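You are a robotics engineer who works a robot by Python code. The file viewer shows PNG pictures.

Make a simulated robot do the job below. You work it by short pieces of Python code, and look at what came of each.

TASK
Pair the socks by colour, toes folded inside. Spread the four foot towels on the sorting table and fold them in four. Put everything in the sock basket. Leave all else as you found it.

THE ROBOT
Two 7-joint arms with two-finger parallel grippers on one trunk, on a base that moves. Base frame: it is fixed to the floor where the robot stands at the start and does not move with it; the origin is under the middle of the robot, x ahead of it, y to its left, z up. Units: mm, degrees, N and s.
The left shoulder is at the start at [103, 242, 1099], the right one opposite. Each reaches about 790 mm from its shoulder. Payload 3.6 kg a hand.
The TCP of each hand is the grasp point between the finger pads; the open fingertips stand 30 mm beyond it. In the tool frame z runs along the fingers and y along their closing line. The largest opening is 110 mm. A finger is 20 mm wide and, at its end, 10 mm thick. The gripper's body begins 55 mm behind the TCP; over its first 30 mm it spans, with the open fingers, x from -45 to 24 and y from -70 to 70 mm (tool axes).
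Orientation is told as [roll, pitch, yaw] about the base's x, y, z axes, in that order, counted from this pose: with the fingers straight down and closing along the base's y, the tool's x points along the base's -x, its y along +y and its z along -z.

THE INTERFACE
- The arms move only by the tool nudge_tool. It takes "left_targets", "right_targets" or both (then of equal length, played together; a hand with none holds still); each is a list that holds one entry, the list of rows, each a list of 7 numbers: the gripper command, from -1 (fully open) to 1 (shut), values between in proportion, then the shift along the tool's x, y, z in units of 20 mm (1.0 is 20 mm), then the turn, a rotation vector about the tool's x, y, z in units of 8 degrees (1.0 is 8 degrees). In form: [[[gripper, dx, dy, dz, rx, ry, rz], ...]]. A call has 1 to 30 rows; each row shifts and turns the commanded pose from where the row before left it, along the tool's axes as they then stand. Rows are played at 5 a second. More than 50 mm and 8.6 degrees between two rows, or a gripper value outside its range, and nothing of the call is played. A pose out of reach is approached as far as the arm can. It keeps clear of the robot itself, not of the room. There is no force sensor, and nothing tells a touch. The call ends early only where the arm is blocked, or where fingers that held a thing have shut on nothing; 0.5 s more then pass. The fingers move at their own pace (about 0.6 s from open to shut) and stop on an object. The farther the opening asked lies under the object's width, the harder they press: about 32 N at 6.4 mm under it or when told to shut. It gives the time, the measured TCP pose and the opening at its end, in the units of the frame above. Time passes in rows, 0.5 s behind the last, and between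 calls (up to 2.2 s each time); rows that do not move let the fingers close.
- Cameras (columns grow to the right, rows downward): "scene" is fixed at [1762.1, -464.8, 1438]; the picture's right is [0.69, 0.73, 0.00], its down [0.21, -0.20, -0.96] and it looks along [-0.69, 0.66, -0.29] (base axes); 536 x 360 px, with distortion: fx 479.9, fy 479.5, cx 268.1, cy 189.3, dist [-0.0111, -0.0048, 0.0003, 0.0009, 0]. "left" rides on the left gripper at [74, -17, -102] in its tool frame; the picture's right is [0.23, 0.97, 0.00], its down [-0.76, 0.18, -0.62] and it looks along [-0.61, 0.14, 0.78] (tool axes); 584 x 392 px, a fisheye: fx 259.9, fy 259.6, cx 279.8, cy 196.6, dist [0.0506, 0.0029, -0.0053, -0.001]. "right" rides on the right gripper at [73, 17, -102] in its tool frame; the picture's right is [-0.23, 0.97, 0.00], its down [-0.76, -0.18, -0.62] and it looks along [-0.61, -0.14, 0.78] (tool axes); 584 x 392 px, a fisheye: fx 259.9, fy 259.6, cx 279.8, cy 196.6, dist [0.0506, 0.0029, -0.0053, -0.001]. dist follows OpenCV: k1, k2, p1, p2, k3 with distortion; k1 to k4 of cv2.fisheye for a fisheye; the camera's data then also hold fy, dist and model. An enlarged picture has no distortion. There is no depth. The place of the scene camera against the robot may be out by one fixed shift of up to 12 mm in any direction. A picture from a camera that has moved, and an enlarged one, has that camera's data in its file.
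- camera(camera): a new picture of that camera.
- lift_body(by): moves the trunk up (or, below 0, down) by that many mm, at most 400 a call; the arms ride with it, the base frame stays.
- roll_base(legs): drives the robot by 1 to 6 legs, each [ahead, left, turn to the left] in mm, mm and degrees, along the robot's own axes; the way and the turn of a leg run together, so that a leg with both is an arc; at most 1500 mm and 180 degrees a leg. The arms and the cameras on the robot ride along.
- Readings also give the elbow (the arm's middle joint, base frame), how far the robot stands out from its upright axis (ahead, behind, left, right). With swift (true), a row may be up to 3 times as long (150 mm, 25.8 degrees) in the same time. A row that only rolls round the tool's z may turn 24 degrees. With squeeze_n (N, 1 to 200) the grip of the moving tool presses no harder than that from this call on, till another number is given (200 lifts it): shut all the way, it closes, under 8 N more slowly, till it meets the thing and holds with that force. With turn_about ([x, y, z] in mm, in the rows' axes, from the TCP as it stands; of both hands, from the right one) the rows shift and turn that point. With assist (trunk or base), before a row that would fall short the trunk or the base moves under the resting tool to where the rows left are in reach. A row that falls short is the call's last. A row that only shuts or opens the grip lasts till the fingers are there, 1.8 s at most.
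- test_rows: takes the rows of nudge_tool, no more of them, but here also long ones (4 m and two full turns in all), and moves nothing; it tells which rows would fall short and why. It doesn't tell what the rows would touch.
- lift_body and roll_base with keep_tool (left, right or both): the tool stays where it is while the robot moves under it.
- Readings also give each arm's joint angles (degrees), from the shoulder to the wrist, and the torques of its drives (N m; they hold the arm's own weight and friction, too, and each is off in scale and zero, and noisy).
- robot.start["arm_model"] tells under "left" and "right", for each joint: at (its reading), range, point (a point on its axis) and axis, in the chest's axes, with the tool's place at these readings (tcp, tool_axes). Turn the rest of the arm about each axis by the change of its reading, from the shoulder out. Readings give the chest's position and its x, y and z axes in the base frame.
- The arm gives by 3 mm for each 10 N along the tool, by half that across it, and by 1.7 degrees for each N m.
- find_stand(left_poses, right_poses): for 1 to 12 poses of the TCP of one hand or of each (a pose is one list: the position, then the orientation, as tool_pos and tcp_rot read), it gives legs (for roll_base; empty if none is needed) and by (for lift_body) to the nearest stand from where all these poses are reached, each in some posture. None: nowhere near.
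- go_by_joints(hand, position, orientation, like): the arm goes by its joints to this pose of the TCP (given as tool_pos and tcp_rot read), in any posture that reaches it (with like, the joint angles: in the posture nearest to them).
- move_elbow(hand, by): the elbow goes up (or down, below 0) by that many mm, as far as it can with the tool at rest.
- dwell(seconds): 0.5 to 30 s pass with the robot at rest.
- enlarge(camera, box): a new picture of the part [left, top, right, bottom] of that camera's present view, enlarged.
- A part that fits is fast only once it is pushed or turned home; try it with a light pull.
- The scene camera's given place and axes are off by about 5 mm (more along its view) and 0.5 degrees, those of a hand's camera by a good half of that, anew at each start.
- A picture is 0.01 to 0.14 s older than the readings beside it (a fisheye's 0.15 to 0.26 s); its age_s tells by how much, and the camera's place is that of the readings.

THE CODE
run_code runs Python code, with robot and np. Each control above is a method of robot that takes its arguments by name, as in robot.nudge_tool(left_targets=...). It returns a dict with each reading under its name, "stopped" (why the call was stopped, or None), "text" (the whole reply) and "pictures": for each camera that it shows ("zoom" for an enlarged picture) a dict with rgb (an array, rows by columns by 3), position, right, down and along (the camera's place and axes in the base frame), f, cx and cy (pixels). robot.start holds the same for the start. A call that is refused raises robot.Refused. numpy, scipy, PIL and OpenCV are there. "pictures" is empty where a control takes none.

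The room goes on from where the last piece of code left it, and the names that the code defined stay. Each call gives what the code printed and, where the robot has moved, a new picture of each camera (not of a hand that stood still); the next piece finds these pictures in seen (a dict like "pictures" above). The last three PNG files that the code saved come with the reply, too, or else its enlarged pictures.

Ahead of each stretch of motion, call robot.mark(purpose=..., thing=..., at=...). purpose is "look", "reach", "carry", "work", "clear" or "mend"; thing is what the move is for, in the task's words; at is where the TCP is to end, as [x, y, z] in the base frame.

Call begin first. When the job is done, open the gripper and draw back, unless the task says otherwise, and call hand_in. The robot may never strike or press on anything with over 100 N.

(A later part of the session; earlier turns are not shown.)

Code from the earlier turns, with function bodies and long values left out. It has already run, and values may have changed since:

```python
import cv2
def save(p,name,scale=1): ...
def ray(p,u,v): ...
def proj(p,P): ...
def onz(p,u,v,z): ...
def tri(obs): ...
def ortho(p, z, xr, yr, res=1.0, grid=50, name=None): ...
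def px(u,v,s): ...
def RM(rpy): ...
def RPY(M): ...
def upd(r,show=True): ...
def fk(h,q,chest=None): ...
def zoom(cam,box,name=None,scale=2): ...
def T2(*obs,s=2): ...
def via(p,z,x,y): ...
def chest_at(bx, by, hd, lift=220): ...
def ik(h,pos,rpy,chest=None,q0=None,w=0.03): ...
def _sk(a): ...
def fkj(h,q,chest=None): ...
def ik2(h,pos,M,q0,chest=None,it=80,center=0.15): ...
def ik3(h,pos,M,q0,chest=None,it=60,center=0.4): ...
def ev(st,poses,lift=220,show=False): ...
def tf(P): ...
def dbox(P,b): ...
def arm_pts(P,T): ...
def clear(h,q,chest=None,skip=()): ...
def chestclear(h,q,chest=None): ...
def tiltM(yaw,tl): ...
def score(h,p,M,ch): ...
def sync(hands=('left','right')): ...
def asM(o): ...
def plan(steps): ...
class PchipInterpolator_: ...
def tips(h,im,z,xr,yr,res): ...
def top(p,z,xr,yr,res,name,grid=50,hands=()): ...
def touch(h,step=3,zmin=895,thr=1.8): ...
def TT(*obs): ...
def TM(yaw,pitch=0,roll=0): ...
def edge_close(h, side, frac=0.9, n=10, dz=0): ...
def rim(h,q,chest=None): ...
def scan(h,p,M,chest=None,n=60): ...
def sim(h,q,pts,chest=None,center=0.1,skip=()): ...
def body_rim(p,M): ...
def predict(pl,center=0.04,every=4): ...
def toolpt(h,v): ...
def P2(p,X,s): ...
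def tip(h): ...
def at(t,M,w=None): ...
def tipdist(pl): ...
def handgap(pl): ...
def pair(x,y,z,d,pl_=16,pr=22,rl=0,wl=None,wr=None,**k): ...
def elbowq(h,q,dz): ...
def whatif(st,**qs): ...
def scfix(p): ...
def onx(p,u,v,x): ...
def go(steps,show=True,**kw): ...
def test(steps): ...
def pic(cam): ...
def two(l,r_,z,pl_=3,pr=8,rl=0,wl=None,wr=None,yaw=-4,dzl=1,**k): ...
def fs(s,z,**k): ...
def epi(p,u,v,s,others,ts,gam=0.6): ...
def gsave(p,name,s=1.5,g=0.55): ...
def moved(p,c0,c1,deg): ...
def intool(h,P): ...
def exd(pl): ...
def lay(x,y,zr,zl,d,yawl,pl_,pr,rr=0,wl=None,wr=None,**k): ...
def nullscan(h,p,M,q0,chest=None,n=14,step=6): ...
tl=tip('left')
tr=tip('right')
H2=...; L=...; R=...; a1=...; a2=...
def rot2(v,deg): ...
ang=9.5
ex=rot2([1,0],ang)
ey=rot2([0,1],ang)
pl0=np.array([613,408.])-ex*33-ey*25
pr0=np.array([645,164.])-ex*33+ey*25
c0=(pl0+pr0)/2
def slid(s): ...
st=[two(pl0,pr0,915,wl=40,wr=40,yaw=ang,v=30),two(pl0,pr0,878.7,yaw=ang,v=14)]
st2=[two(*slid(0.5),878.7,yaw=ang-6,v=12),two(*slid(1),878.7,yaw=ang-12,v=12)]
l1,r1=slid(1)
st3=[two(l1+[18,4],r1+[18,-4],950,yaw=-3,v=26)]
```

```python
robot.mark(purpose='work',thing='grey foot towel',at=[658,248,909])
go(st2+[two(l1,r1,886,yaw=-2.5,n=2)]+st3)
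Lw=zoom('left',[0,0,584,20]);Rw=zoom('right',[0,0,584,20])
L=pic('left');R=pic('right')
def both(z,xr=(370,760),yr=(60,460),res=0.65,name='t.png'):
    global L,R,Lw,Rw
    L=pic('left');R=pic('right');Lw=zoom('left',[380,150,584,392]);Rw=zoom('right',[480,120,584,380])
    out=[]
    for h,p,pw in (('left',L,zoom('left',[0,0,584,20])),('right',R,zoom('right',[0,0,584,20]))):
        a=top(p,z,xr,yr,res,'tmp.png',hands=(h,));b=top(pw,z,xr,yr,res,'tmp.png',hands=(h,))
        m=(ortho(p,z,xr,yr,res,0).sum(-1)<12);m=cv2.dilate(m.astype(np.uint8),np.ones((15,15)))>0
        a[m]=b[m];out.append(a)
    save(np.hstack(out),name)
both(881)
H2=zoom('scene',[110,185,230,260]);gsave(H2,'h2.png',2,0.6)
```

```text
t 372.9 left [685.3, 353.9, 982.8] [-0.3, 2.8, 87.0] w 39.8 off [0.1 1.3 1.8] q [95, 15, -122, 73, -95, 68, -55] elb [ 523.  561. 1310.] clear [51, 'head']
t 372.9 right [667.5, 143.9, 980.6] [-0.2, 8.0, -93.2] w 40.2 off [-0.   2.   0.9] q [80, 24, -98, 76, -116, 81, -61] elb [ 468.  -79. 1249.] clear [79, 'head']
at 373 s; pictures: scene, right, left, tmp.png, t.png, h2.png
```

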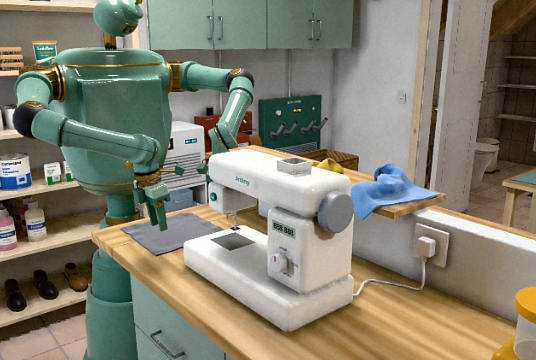

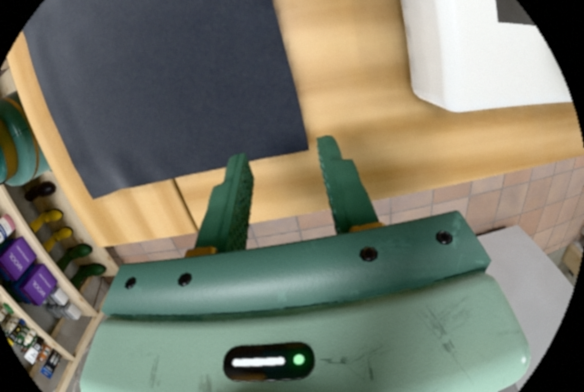

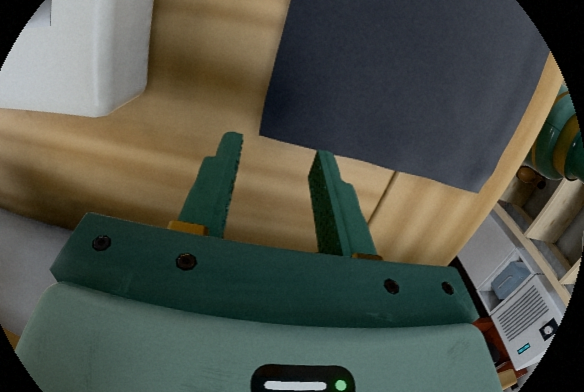

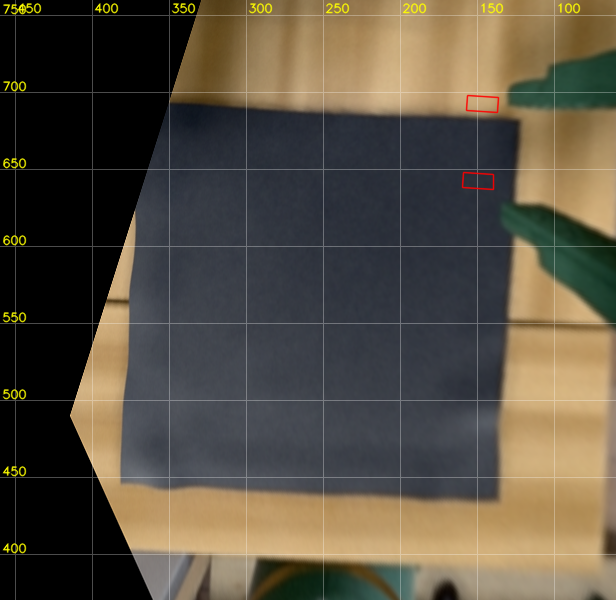

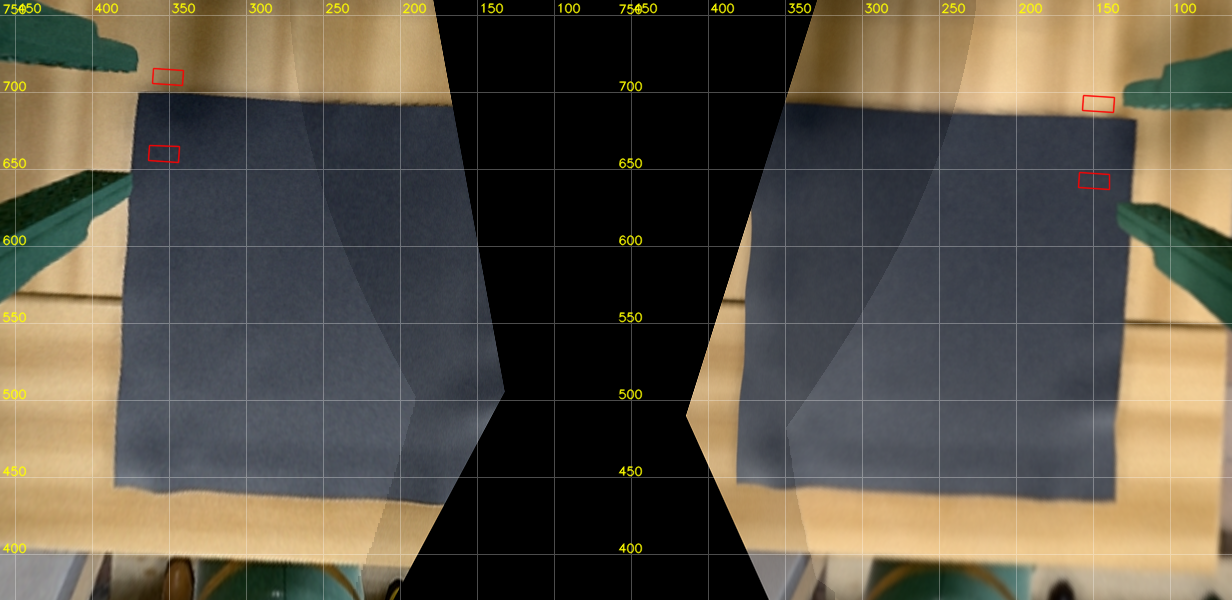

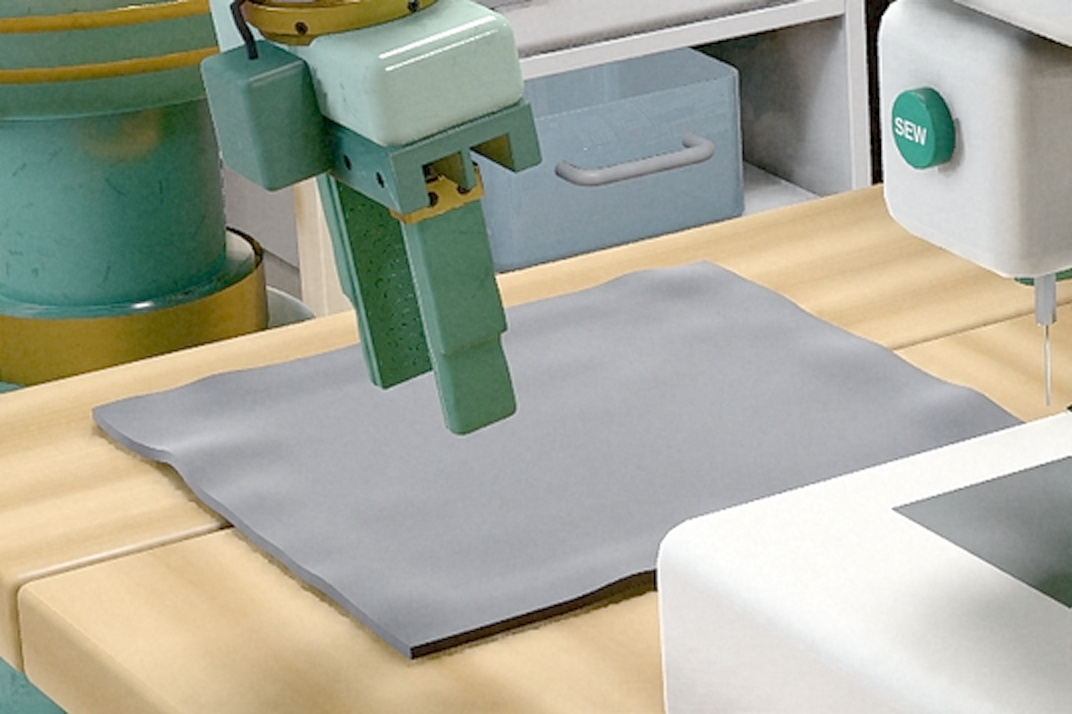

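```python
gl=np.array([689,351.]);gr=np.array([673,142.])
st=[two(gl,gr,900,rl=1.5,wl=40,wr=40,yaw=-3,v=26),two(gl,gr,878.5,rl=1.5,yaw=-3,v=11)]
if test(st):
    robot.mark(purpose='reach',thing='far edge of the grey foot towel',at=[681,246,909])
    go(st)
    go([dict(L=edge_close('left',-1),R=edge_close('right',1),n=9),dict(L=(None,None,0),R=(None,None,0),n=1)])
    HRz=zoom('right',[200,60,400,240]);gsave(HRz,'hr.png',1.2,0.5)
    HLz=zoom('left',[180,60,380,240]);gsave(HLz,'hl.png',1.2,0.5)
    H2=zoom('scene',[110,185,230,260]);gsave(H2,'h2.png',2,0.6)
```

```text
left rows 4 clear (44, 'head', 2) chest 144 margin 25 err 0.0 end q [  84   10 -121   58  -94   66  -62] elb [ 519.  534. 1251.]
right rows 4 clear (50, 'mach', 4) chest 156 margin 42 err 0.0 end q [  73   19  -98   62 -115   75  -68] elb [ 465.  -51. 1208.]
every row is in reach
t 374.1 left [690.0, 354.9, 912.2] [1.0, 2.9, 87.1] w 39.8 off [0.1 2.4 2.8] q [84, 11, -122, 60, -94, 65, -61] elb [ 520.  537. 1256.] clear [45, 'shelf']
t 374.1 right [673.2, 140.1, 910.5] [-1.6, 8.1, -93.3] w 40.2 off [-0.4  2.3  2.3] q [73, 19, -98, 62, -115, 75, -67] elb [ 466.  -51. 1209.] clear [51, 'mach']
t 381.4 left [673.4, 354.6, 913.0] [1.3, 3.0, 86.9] w 4.8 off [1.5 1.1 3.6] q [86, 13, -123, 66, -96, 63, -56] elb [ 520.  548. 1262.] clear [46, 'shelf']
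t 381.4 right [656.4, 141.6, 910.7] [-1.7, 8.4, -93.1] w 4.1 off [0.8 2.9 2.5] q [73, 21, -99, 69, -116, 75, -63] elb [ 461.  -65. 1210.] clear [64, 'mach']
at 381 s; pictures: scene, right, left, hr.png, hl.png, h2.png
```

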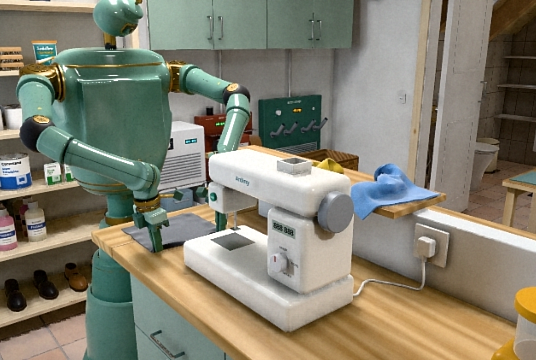

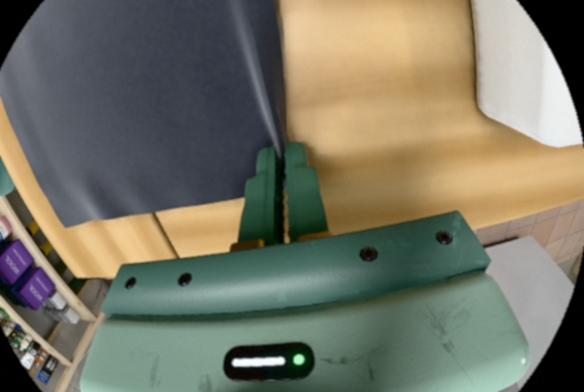

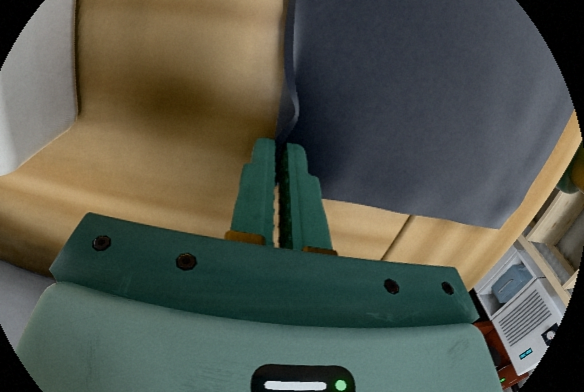

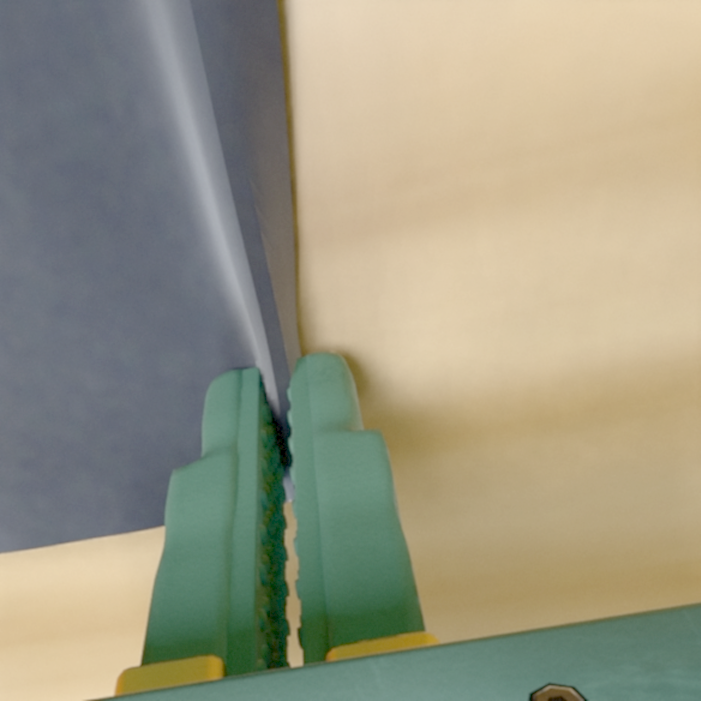

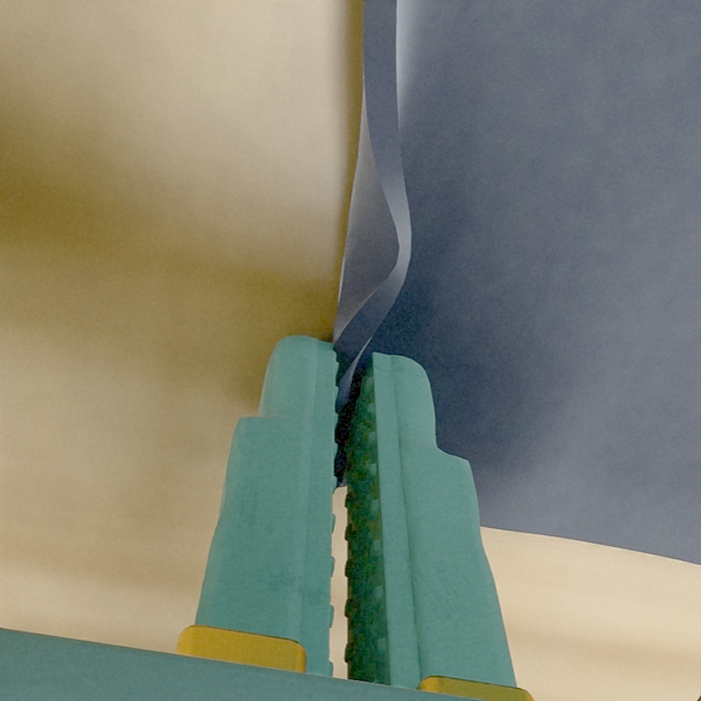

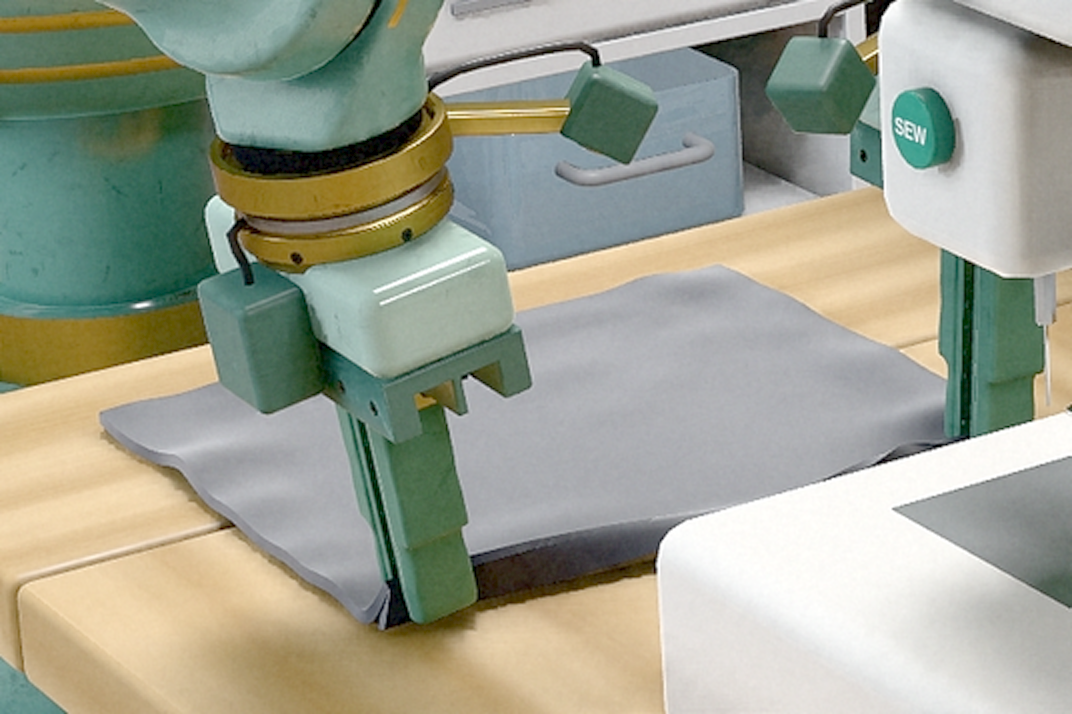

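```python
tl=tip('left')[:2];tr=tip('right')[:2];print(tl,tr)
nl=np.array([452,386.]);nr=np.array([441,136.])
exx=rot2([1,0],-3.3);eyy=rot2([0,1],-3.3)
el=nl+exx*36-eyy*19;er=nr+exx*36+eyy*20;print(el,er,np.linalg.norm(el-er),np.linalg.norm(tl-tr))
def mixp(s): return tl+(el-tl)*s,tr+(er-tr)*s
st=[two(*mixp(0.12),920,yaw=-3,rl=1,v=20),two(*mixp(0.5),970,yaw=-3,v=24),two(*mixp(0.86),925,yaw=-3,pr=12,v=22)]
if test(st):
    robot.mark(purpose='work',thing='grey foot towel',at=[*((el+er)/2).round().tolist(),921])
    go(st);both(881,xr=(390,680))
    H2=zoom('scene',[110,185,230,260]);gsave(H2,'h2.png',2,0.6)
```

```text
[671.0259763  351.96668087] [655.02135459 142.87653253]
[486.84658889 364.95920051] [478.09158594 153.89453136] 211.24617071297448 209.7017836146804
left rows 11 clear (43, 'shelf', 0) chest 119 margin 20 err 0.0 end q [  95   25 -127  114 -122   62  -13] elb [ 512.  612. 1312.]
right rows 11 clear (64, 'mach', 0) chest 130 margin 28 err 0.0 end q [  73   40 -102  116 -134   75  -31] elb [ 414. -156. 1226.]
every row is in reach
t 384.1 left [512.7, 366.4, 956.4] [-0.5, 2.6, 86.9] w 4.8 off [-0.   1.7  0.4] q [97, 23, -130, 115, -121, 60, -11] elb [ 514.  606. 1321.] clear [53, 'shelf']
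t 384.1 right [503.0, 148.9, 955.9] [-0.3, 11.9, -93.4] w 4.1 off [0.5 2.8 1.6] q [74, 40, -102, 116, -134, 75, -31] elb [ 416. -154. 1226.] clear [124, 'table']
at 384 s; pictures: scene, right, left, tmp.png, t.png, h2.png
```

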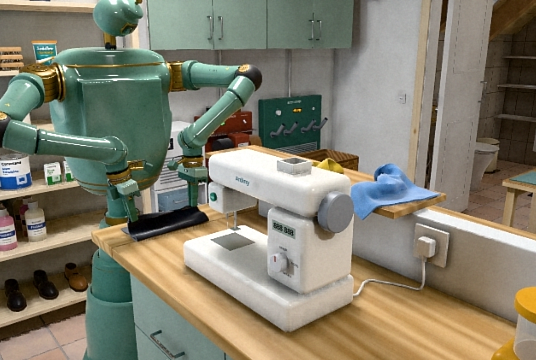

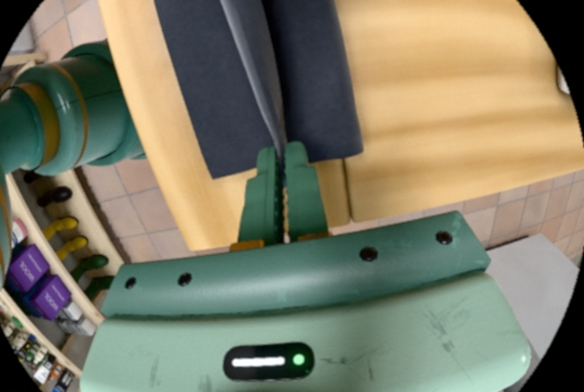

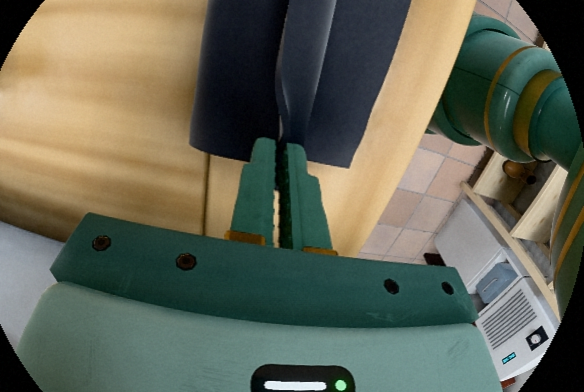

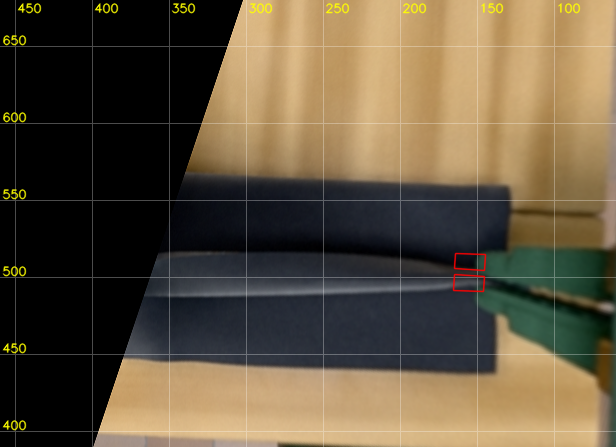

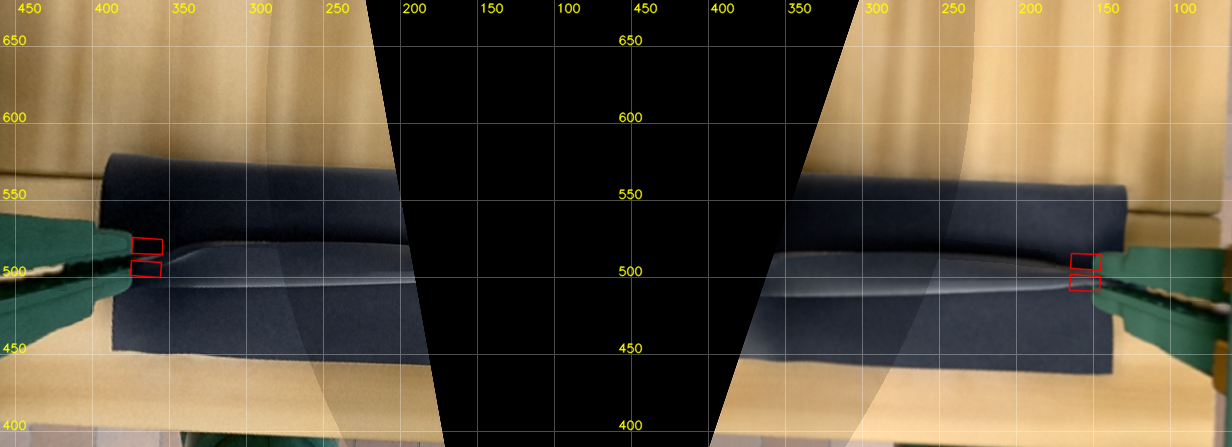

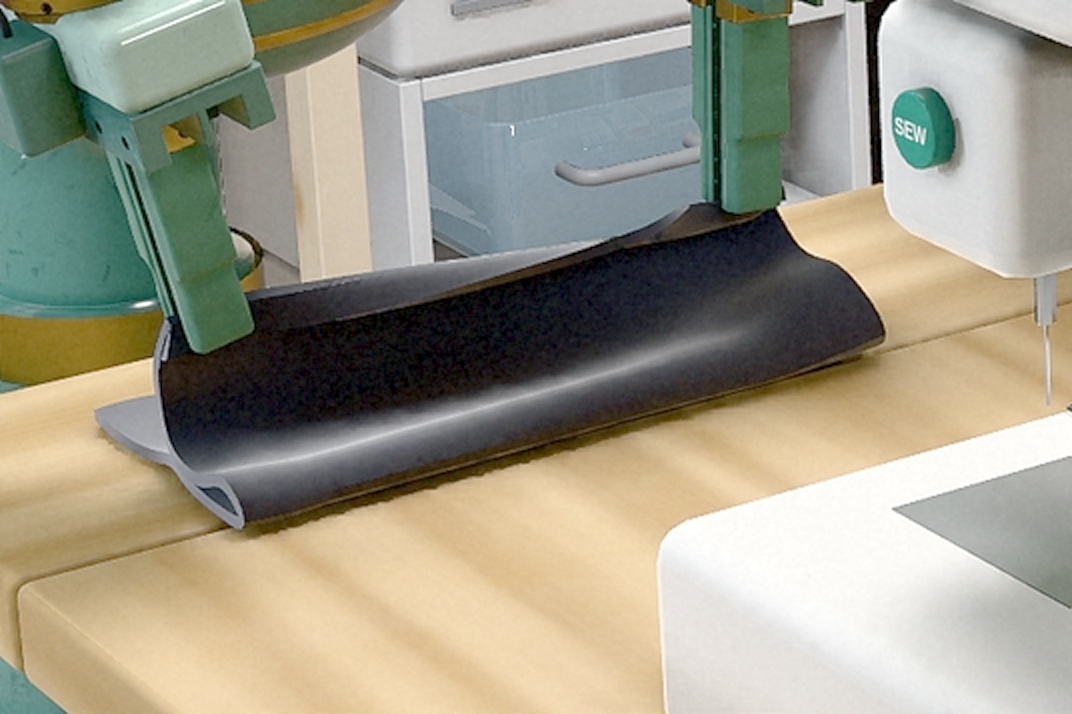

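```python
el=np.array([491,365.]);er=np.array([477,155.])
st=[two(el+[7,0],er+[7,0],901,yaw=-3,pr=14,v=14),two(el,er,890,yaw=-3,pr=14,v=8),
    two(el+[-18,1],er+[-18,1],892,yaw=-3,pr=14,wl=40,wr=40,n=4),
    two(el+[-16,1],er+[-16,1],925,yaw=-3,pr=14,v=16),
    dict(L=at([495,385,1010],TM(100,3,0),44),R=at([490,150,985],TM(-62,8,0),41),v=26)]
if test(st):
    go(st);both(885,xr=(390,680))
    H2=zoom('scene',[110,185,230,260]);gsave(H2,'h2.png',2,0.6)
```

```text
left rows 17 clear (47, 'shelf', 7) chest 84 margin 17 err 0.0 end q [ 105   33 -122  127 -118   72   -3] elb [ 492.  655. 1360.]
right rows 17 clear (86, 'table', 5) chest 92 margin 20 err 0.0 end q [  87   38 -106  120 -123   82  -61] elb [ 436. -147. 1283.]
every row is in reach
t 387.9 left [494.1, 388.5, 1041.1] [-0.4, 2.9, 99.8] w 43.0 off [-0.6  2.   1.1] q [108, 32, -125, 128, -117, 69, -1] elb [ 493.  650. 1373.] clear [50, 'shelf']
t 387.9 right [491.8, 148.7, 1016.4] [0.2, 8.2, -61.8] w 40.2 off [-0.2  2.4  1.7] q [87, 38, -105, 121, -123, 82, -61] elb [ 437. -147. 1281.] clear [186, 'table']
at 388 s; pictures: scene, right, left, tmp.png, t.png, h2.png
```

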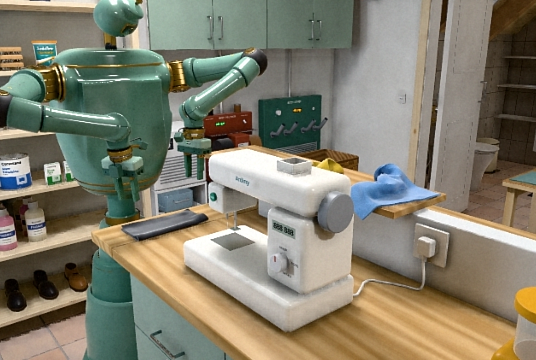

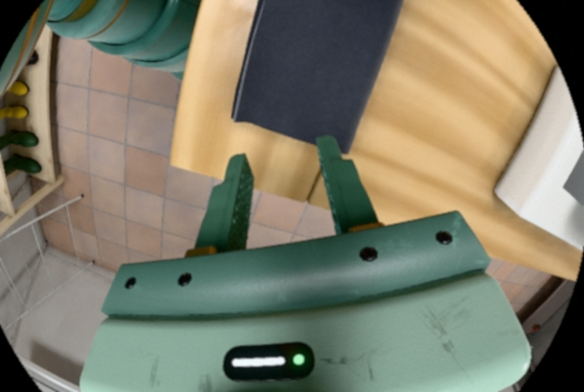

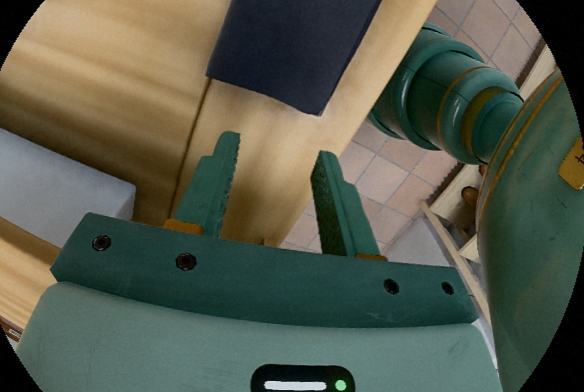

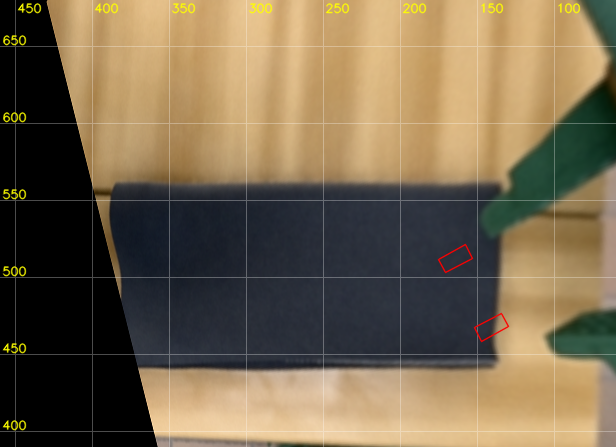

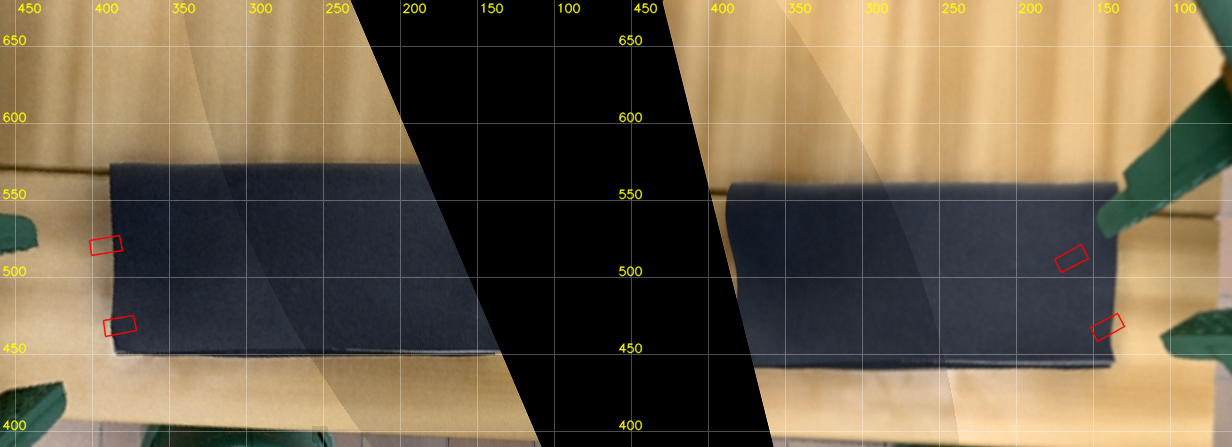

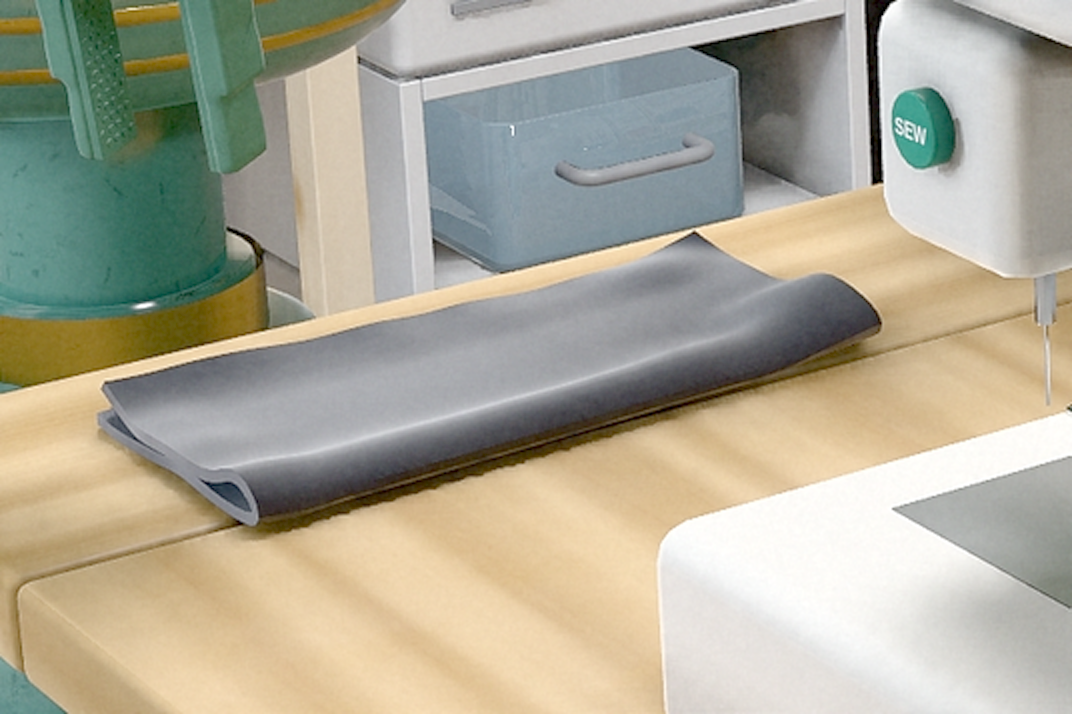

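```python
M2=TM(-1,0,6);g2=np.array([502,146.5])
st=[dict(L=at([500,395,1110],TM(125,3,0),50),R=at([498,146,945],TM(-28,3,3),41),v=34),
    dict(L=at([520,440,1190],TM(152,3,0),58),R=at([*g2,900],M2,41),v=30),
    dict(R=at([*g2,878.5],M2,41),v=11)]
if test(st):
    robot.mark(purpose='reach',thing='right end of the grey foot towel',at=[502,144,909])
    go(st)
    go([dict(R=edge_close('right',-1),n=9),dict(R=(None,None,0),n=1)])
    HRz=zoom('right',[200,60,400,240]);gsave(HRz,'hr.png',1.2,0.5)
    H2=zoom('scene',[110,185,230,260]);gsave(H2,'h2.png',2,0.6)
```

```text
left rows 11 clear (50, 'shelf', 0) chest 95 margin 13 err 0.0 end q [ 129   47 -112  127  -98   94   21] elb [ 419.  718. 1446.]
right rows 11 clear (75, 'table', 11) chest 90 margin 24 err 0.0 end q [  82   31 -120  109 -130   64 -113] elb [ 450. -117. 1250.]
every row is in reach
t 390.4 left [516.9, 442.0, 1221.0] [-0.1, 3.3, 152.1] w 58.9 off [-1.7  1.3  1. ] q [131, 47, -113, 128, -97, 93, 22] elb [ 416.  719. 1450.] clear [199, 'shelf']
t 390.4 right [501.5, 145.8, 911.0] [6.2, 0.0, -0.9] w 40.2 off [-0.4  2.4  2.7] q [83, 31, -121, 110, -130, 63, -112] elb [ 451. -115. 1253.] clear [79, 'table']
t 392.6 right [502.8, 164.6, 911.7] [6.2, 0.2, -0.9] w 12.2 off [0.5 2.8 3.4] q [82, 28, -120, 108, -129, 64, -111] elb [ 459. -100. 1250.] clear [79, 'table']
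at 393 s; pictures: scene, right, left, hr.png, h2.png
```

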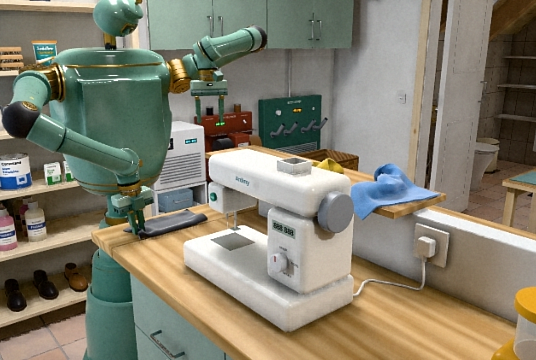

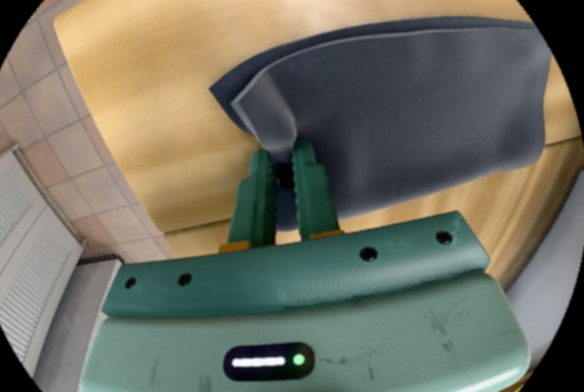

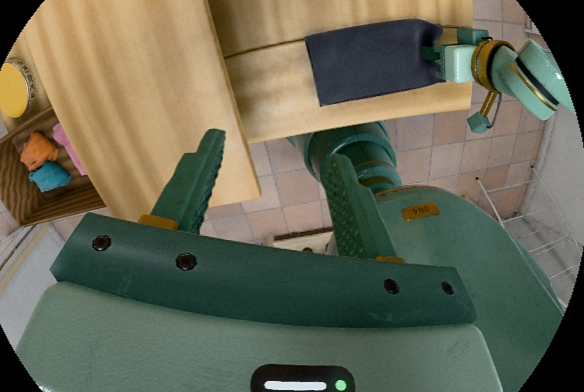

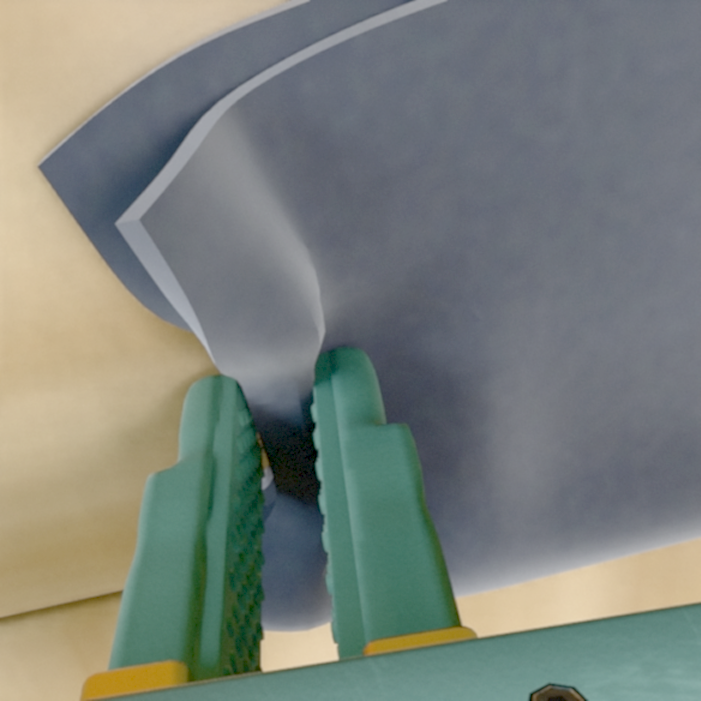

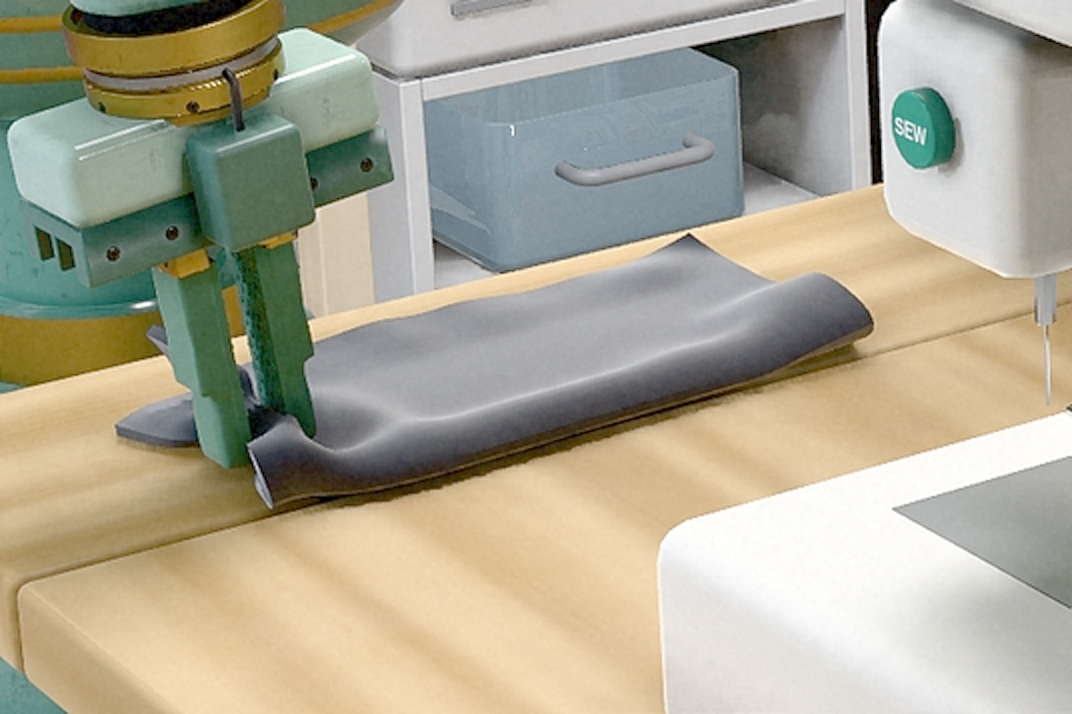

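```python
tr=tip('right');print(tr)
st=[dict(R=at([502.5,182,922],TM(-1,0,4)),v=18),dict(R=at([503,250,968],TM(-1,0,2)),v=22)]
if test(st):
    robot.mark(purpose='work',thing='grey foot towel',at=[504,350,928])
    go(st)
    H2=zoom('scene',[110,175,230,250]);gsave(H2,'h2.png',2,0.6)
    HRz=zoom('right',[200,0,560,260]);gsave(HRz,'hr.png',1.3,0.5)
    HLz=zoom('left',[290,0,440,130]);gsave(HLz,'hl.png',1.3,0.5)
```

```text
[502.3219969  164.94718998 878.5       ]
right rows 7 clear (75, 'table', 0) chest 66 margin 27 err 0.0 end q [  91   13 -113  108 -122   79 -108] elb [ 491.  -26. 1297.]
every row is in reach
t 394.6 right [503.6, 250.4, 999.7] [2.2, 0.2, -1.0] w 12.2 off [0.6 1.4 1.7] q [92, 13, -113, 108, -121, 78, -107] elb [ 492.  -24. 1301.] clear [152, 'shelf']
at 395 s; pictures: scene, right, h2.png, hr.png, hl.png
```

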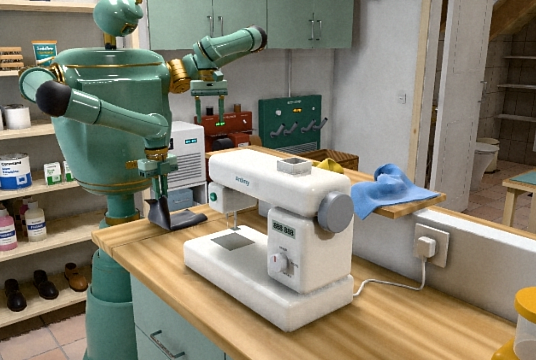

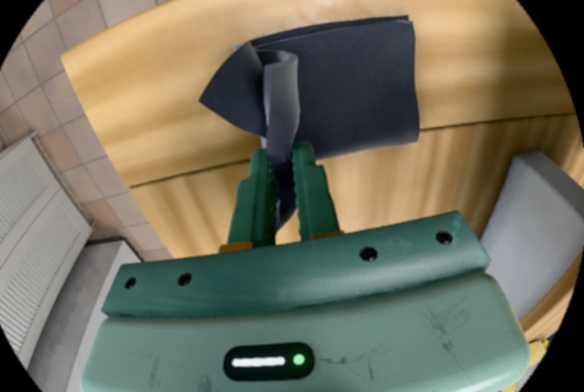

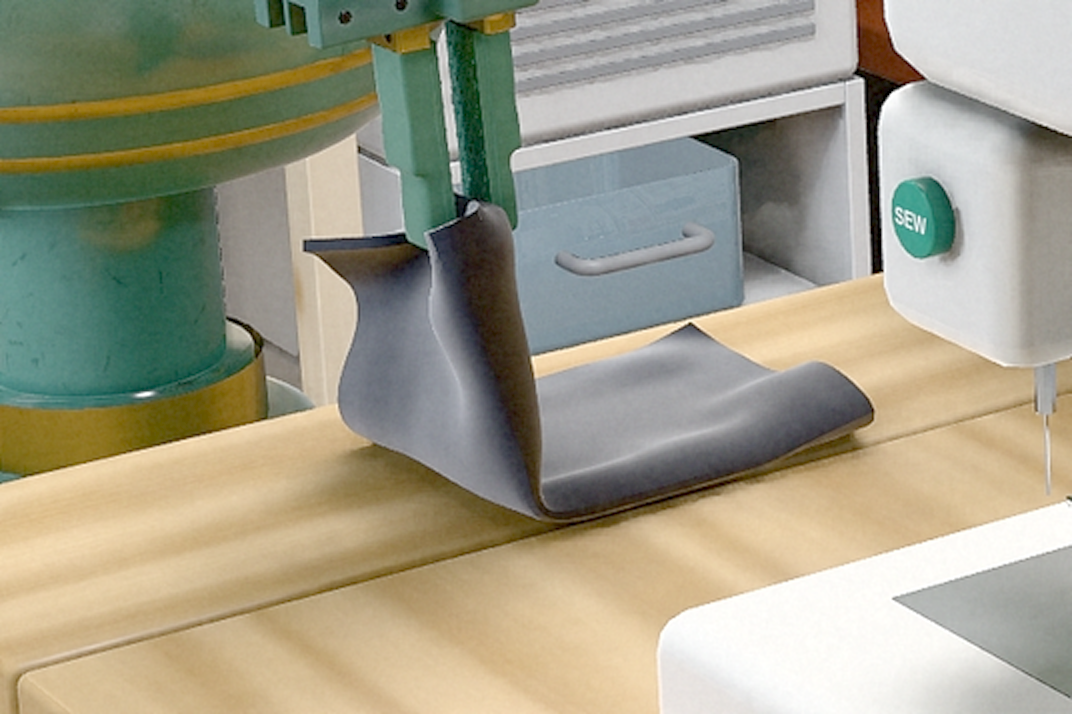

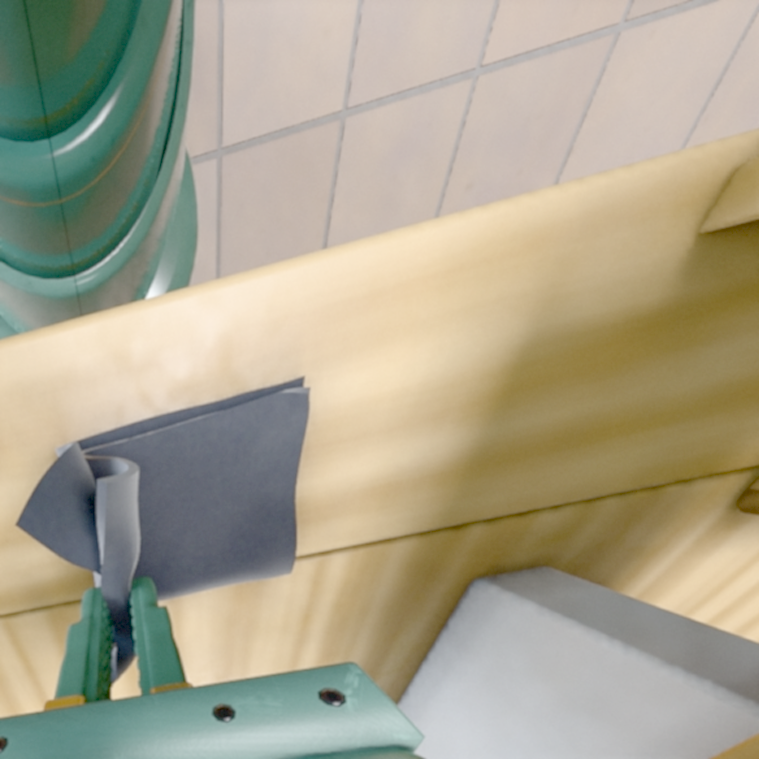

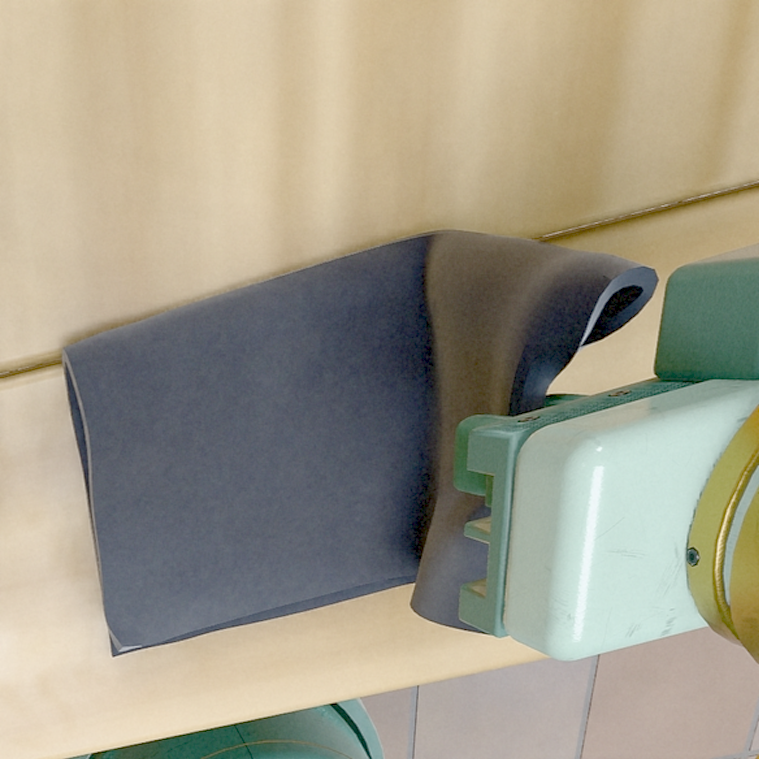

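```python
print([onz(HRz,*px(u-4,v-3,1.3),z).round() for u,v,z in [(304,378,881),(309,390,895),(294,572,895),(297,490,886)]])
print([onz(HLz,*px(u,v,1.3),z).round() for u,v,z in [(113,655,881),(64,350,892)]])
st=[dict(R=at([503,315,945],TM(-1,0,2)),v=22),dict(R=at([503,349,903],TM(-1,0,4)),v=16)]
if test(st):
    go(st)
    H2=zoom('scene',[110,175,230,250]);gsave(H2,'h2.png',2,0.6)
    HRz=zoom('right',[130,20,430,260]);gsave(HRz,'hr.png',1.3,0.5)
    HLz=zoom('left',[290,0,440,130]);gsave(HLz,'hl.png',1.3,0.5)
```

```text
[array([442., 377., 881.]), array([448., 373., 895.]), array([556., 377., 895.]), array([500., 377., 886.])]
[array([446., 384., 881.]), array([569., 384., 892.])]
right rows 8 clear (63, 'shelf', 8) chest 64 margin 19 err 0.0 end q [  81   -4 -113   87 -123   75 -107] elb [ 487.   69. 1239.]
every row is in reach
t 397.2 right [503.6, 349.7, 935.4] [3.8, 0.2, -1.0] w 12.2 off [0.6 2.8 2.5] q [81, -5, -113, 87, -123, 75, -107] elb [ 488.   72. 1242.] clear [59, 'shelf']
at 397 s; pictures: scene, right, h2.png, hr.png, hl.png
```

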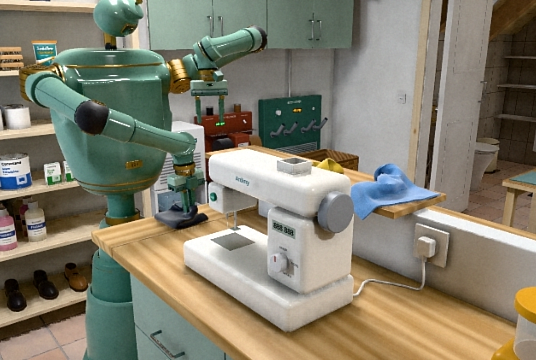

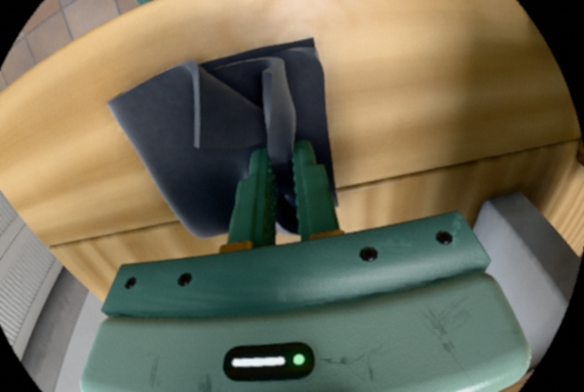

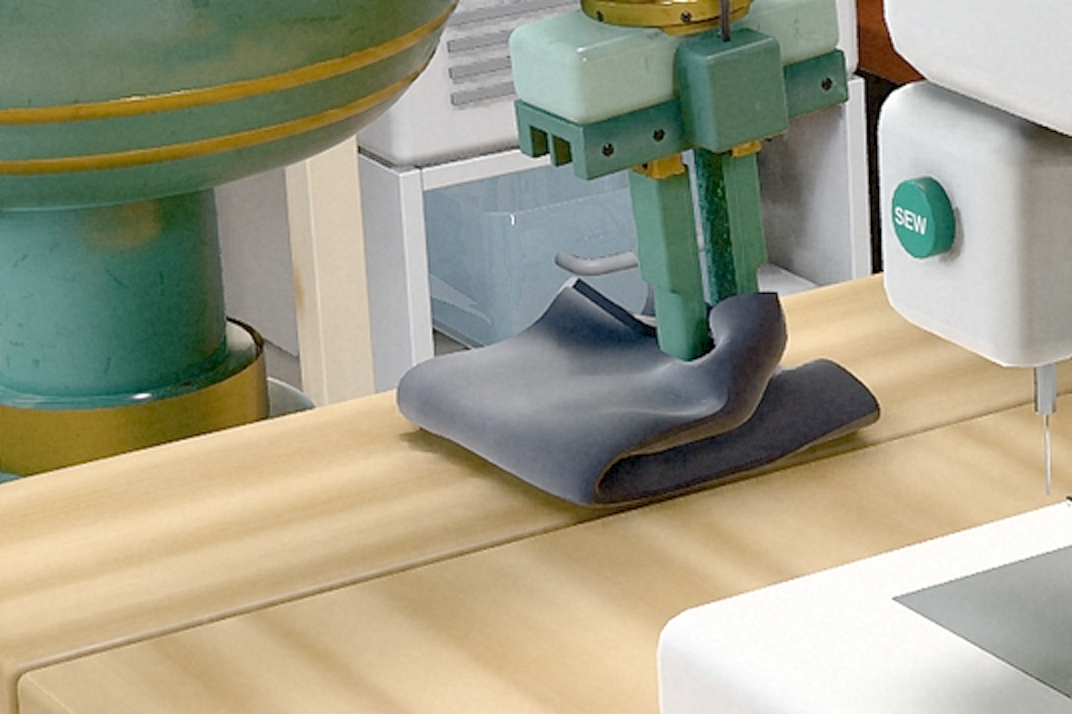

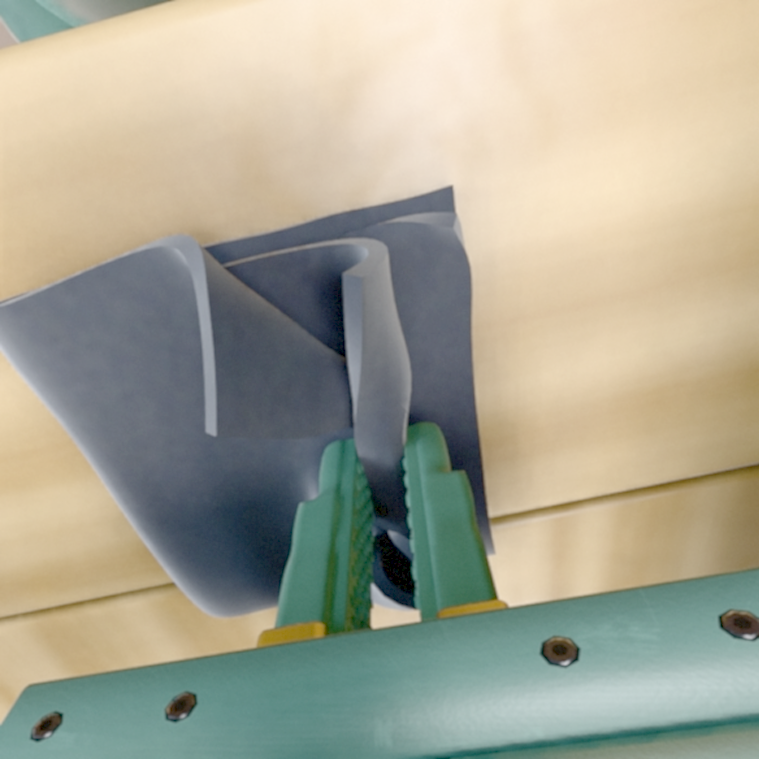

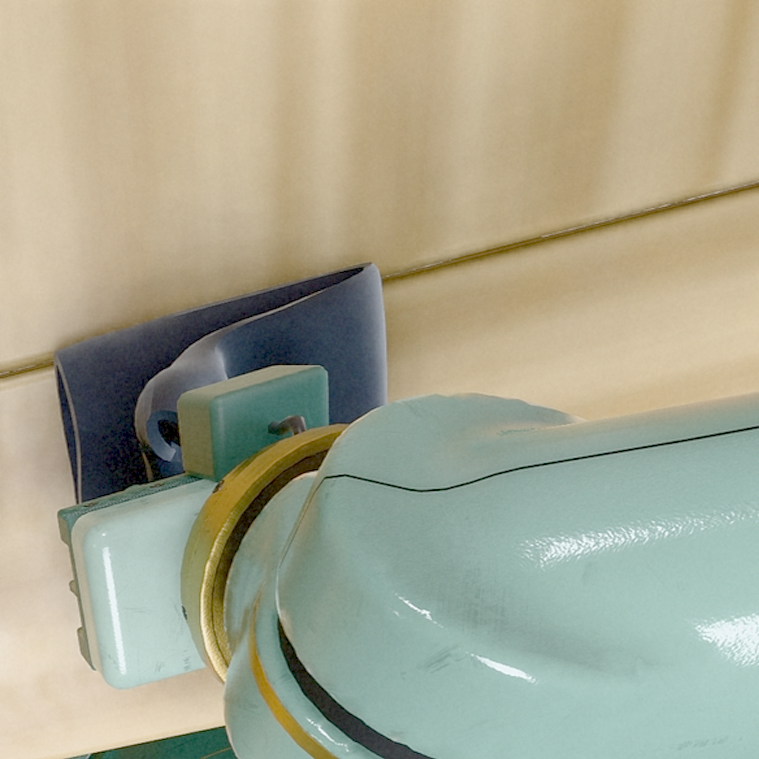

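```python
print('R cam',[onz(HRz,*px(u-4,v-3,1.3),z).round() for u,v,z in [(453,187,881),(493,552,890),(0,305,895),(205,608,895)]])
print('L cam',[onz(HLz,*px(u,v,1.3),z).round() for u,v,z in [(55,352,892),(380,270,892),(387,400,892)]])
```

```text
R cam [array([444., 387., 881.]), array([563., 382., 890.]), array([439., 268., 895.]), array([553., 268., 895.])]
L cam [array([569., 388., 892.]), array([563., 266., 892.]), array([520., 264., 892.])]
at 397 s; pictures: none, as the robot has not moved
```

```python
st=[dict(R=at([504,350,899],TM(-1,0,4)),n=1),dict(R=at([504,371,901],TM(-1,0,4),46),n=4),
    dict(R=at([504,382,935],TM(-1,0,2)),v=14),dict(R=at([505,345,1000],TM(-5,0,0)),v=28),dict(R=at([500,150,1075],TM(-30,3,0),44),v=38)]
if test(st):
    go(st[:2],show=False)
    robot.mark(purpose='clear',thing='grey foot towel',at=[500,150,1105])
    go(st[2:])
    H2=zoom('scene',[130,185,230,250]);gsave(H2,'h2.png',2,0.6)
    HLz=zoom('left',[290,0,440,130]);gsave(HLz,'hl.png',1.3,0.5)
    top(HLz,893,(400,620),(220,440),0.3,'t.png',grid=20)
```

```text
right rows 17 clear (21, 'shelf', 8) chest 65 margin 13 err 0.0 end q [ 102   35 -104  122 -114   93  -95] elb [ 447. -133. 1350.]
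right hand would fall short: row 8, 9, 10, 11 (row 8: the arm would meet the other arm; short by 5.0 mm and 0.0 degrees; another posture of the arm reaches the last pose; with assist the robot looks for a place from which the rows are in reach)
at 397 s; pictures: scene
```

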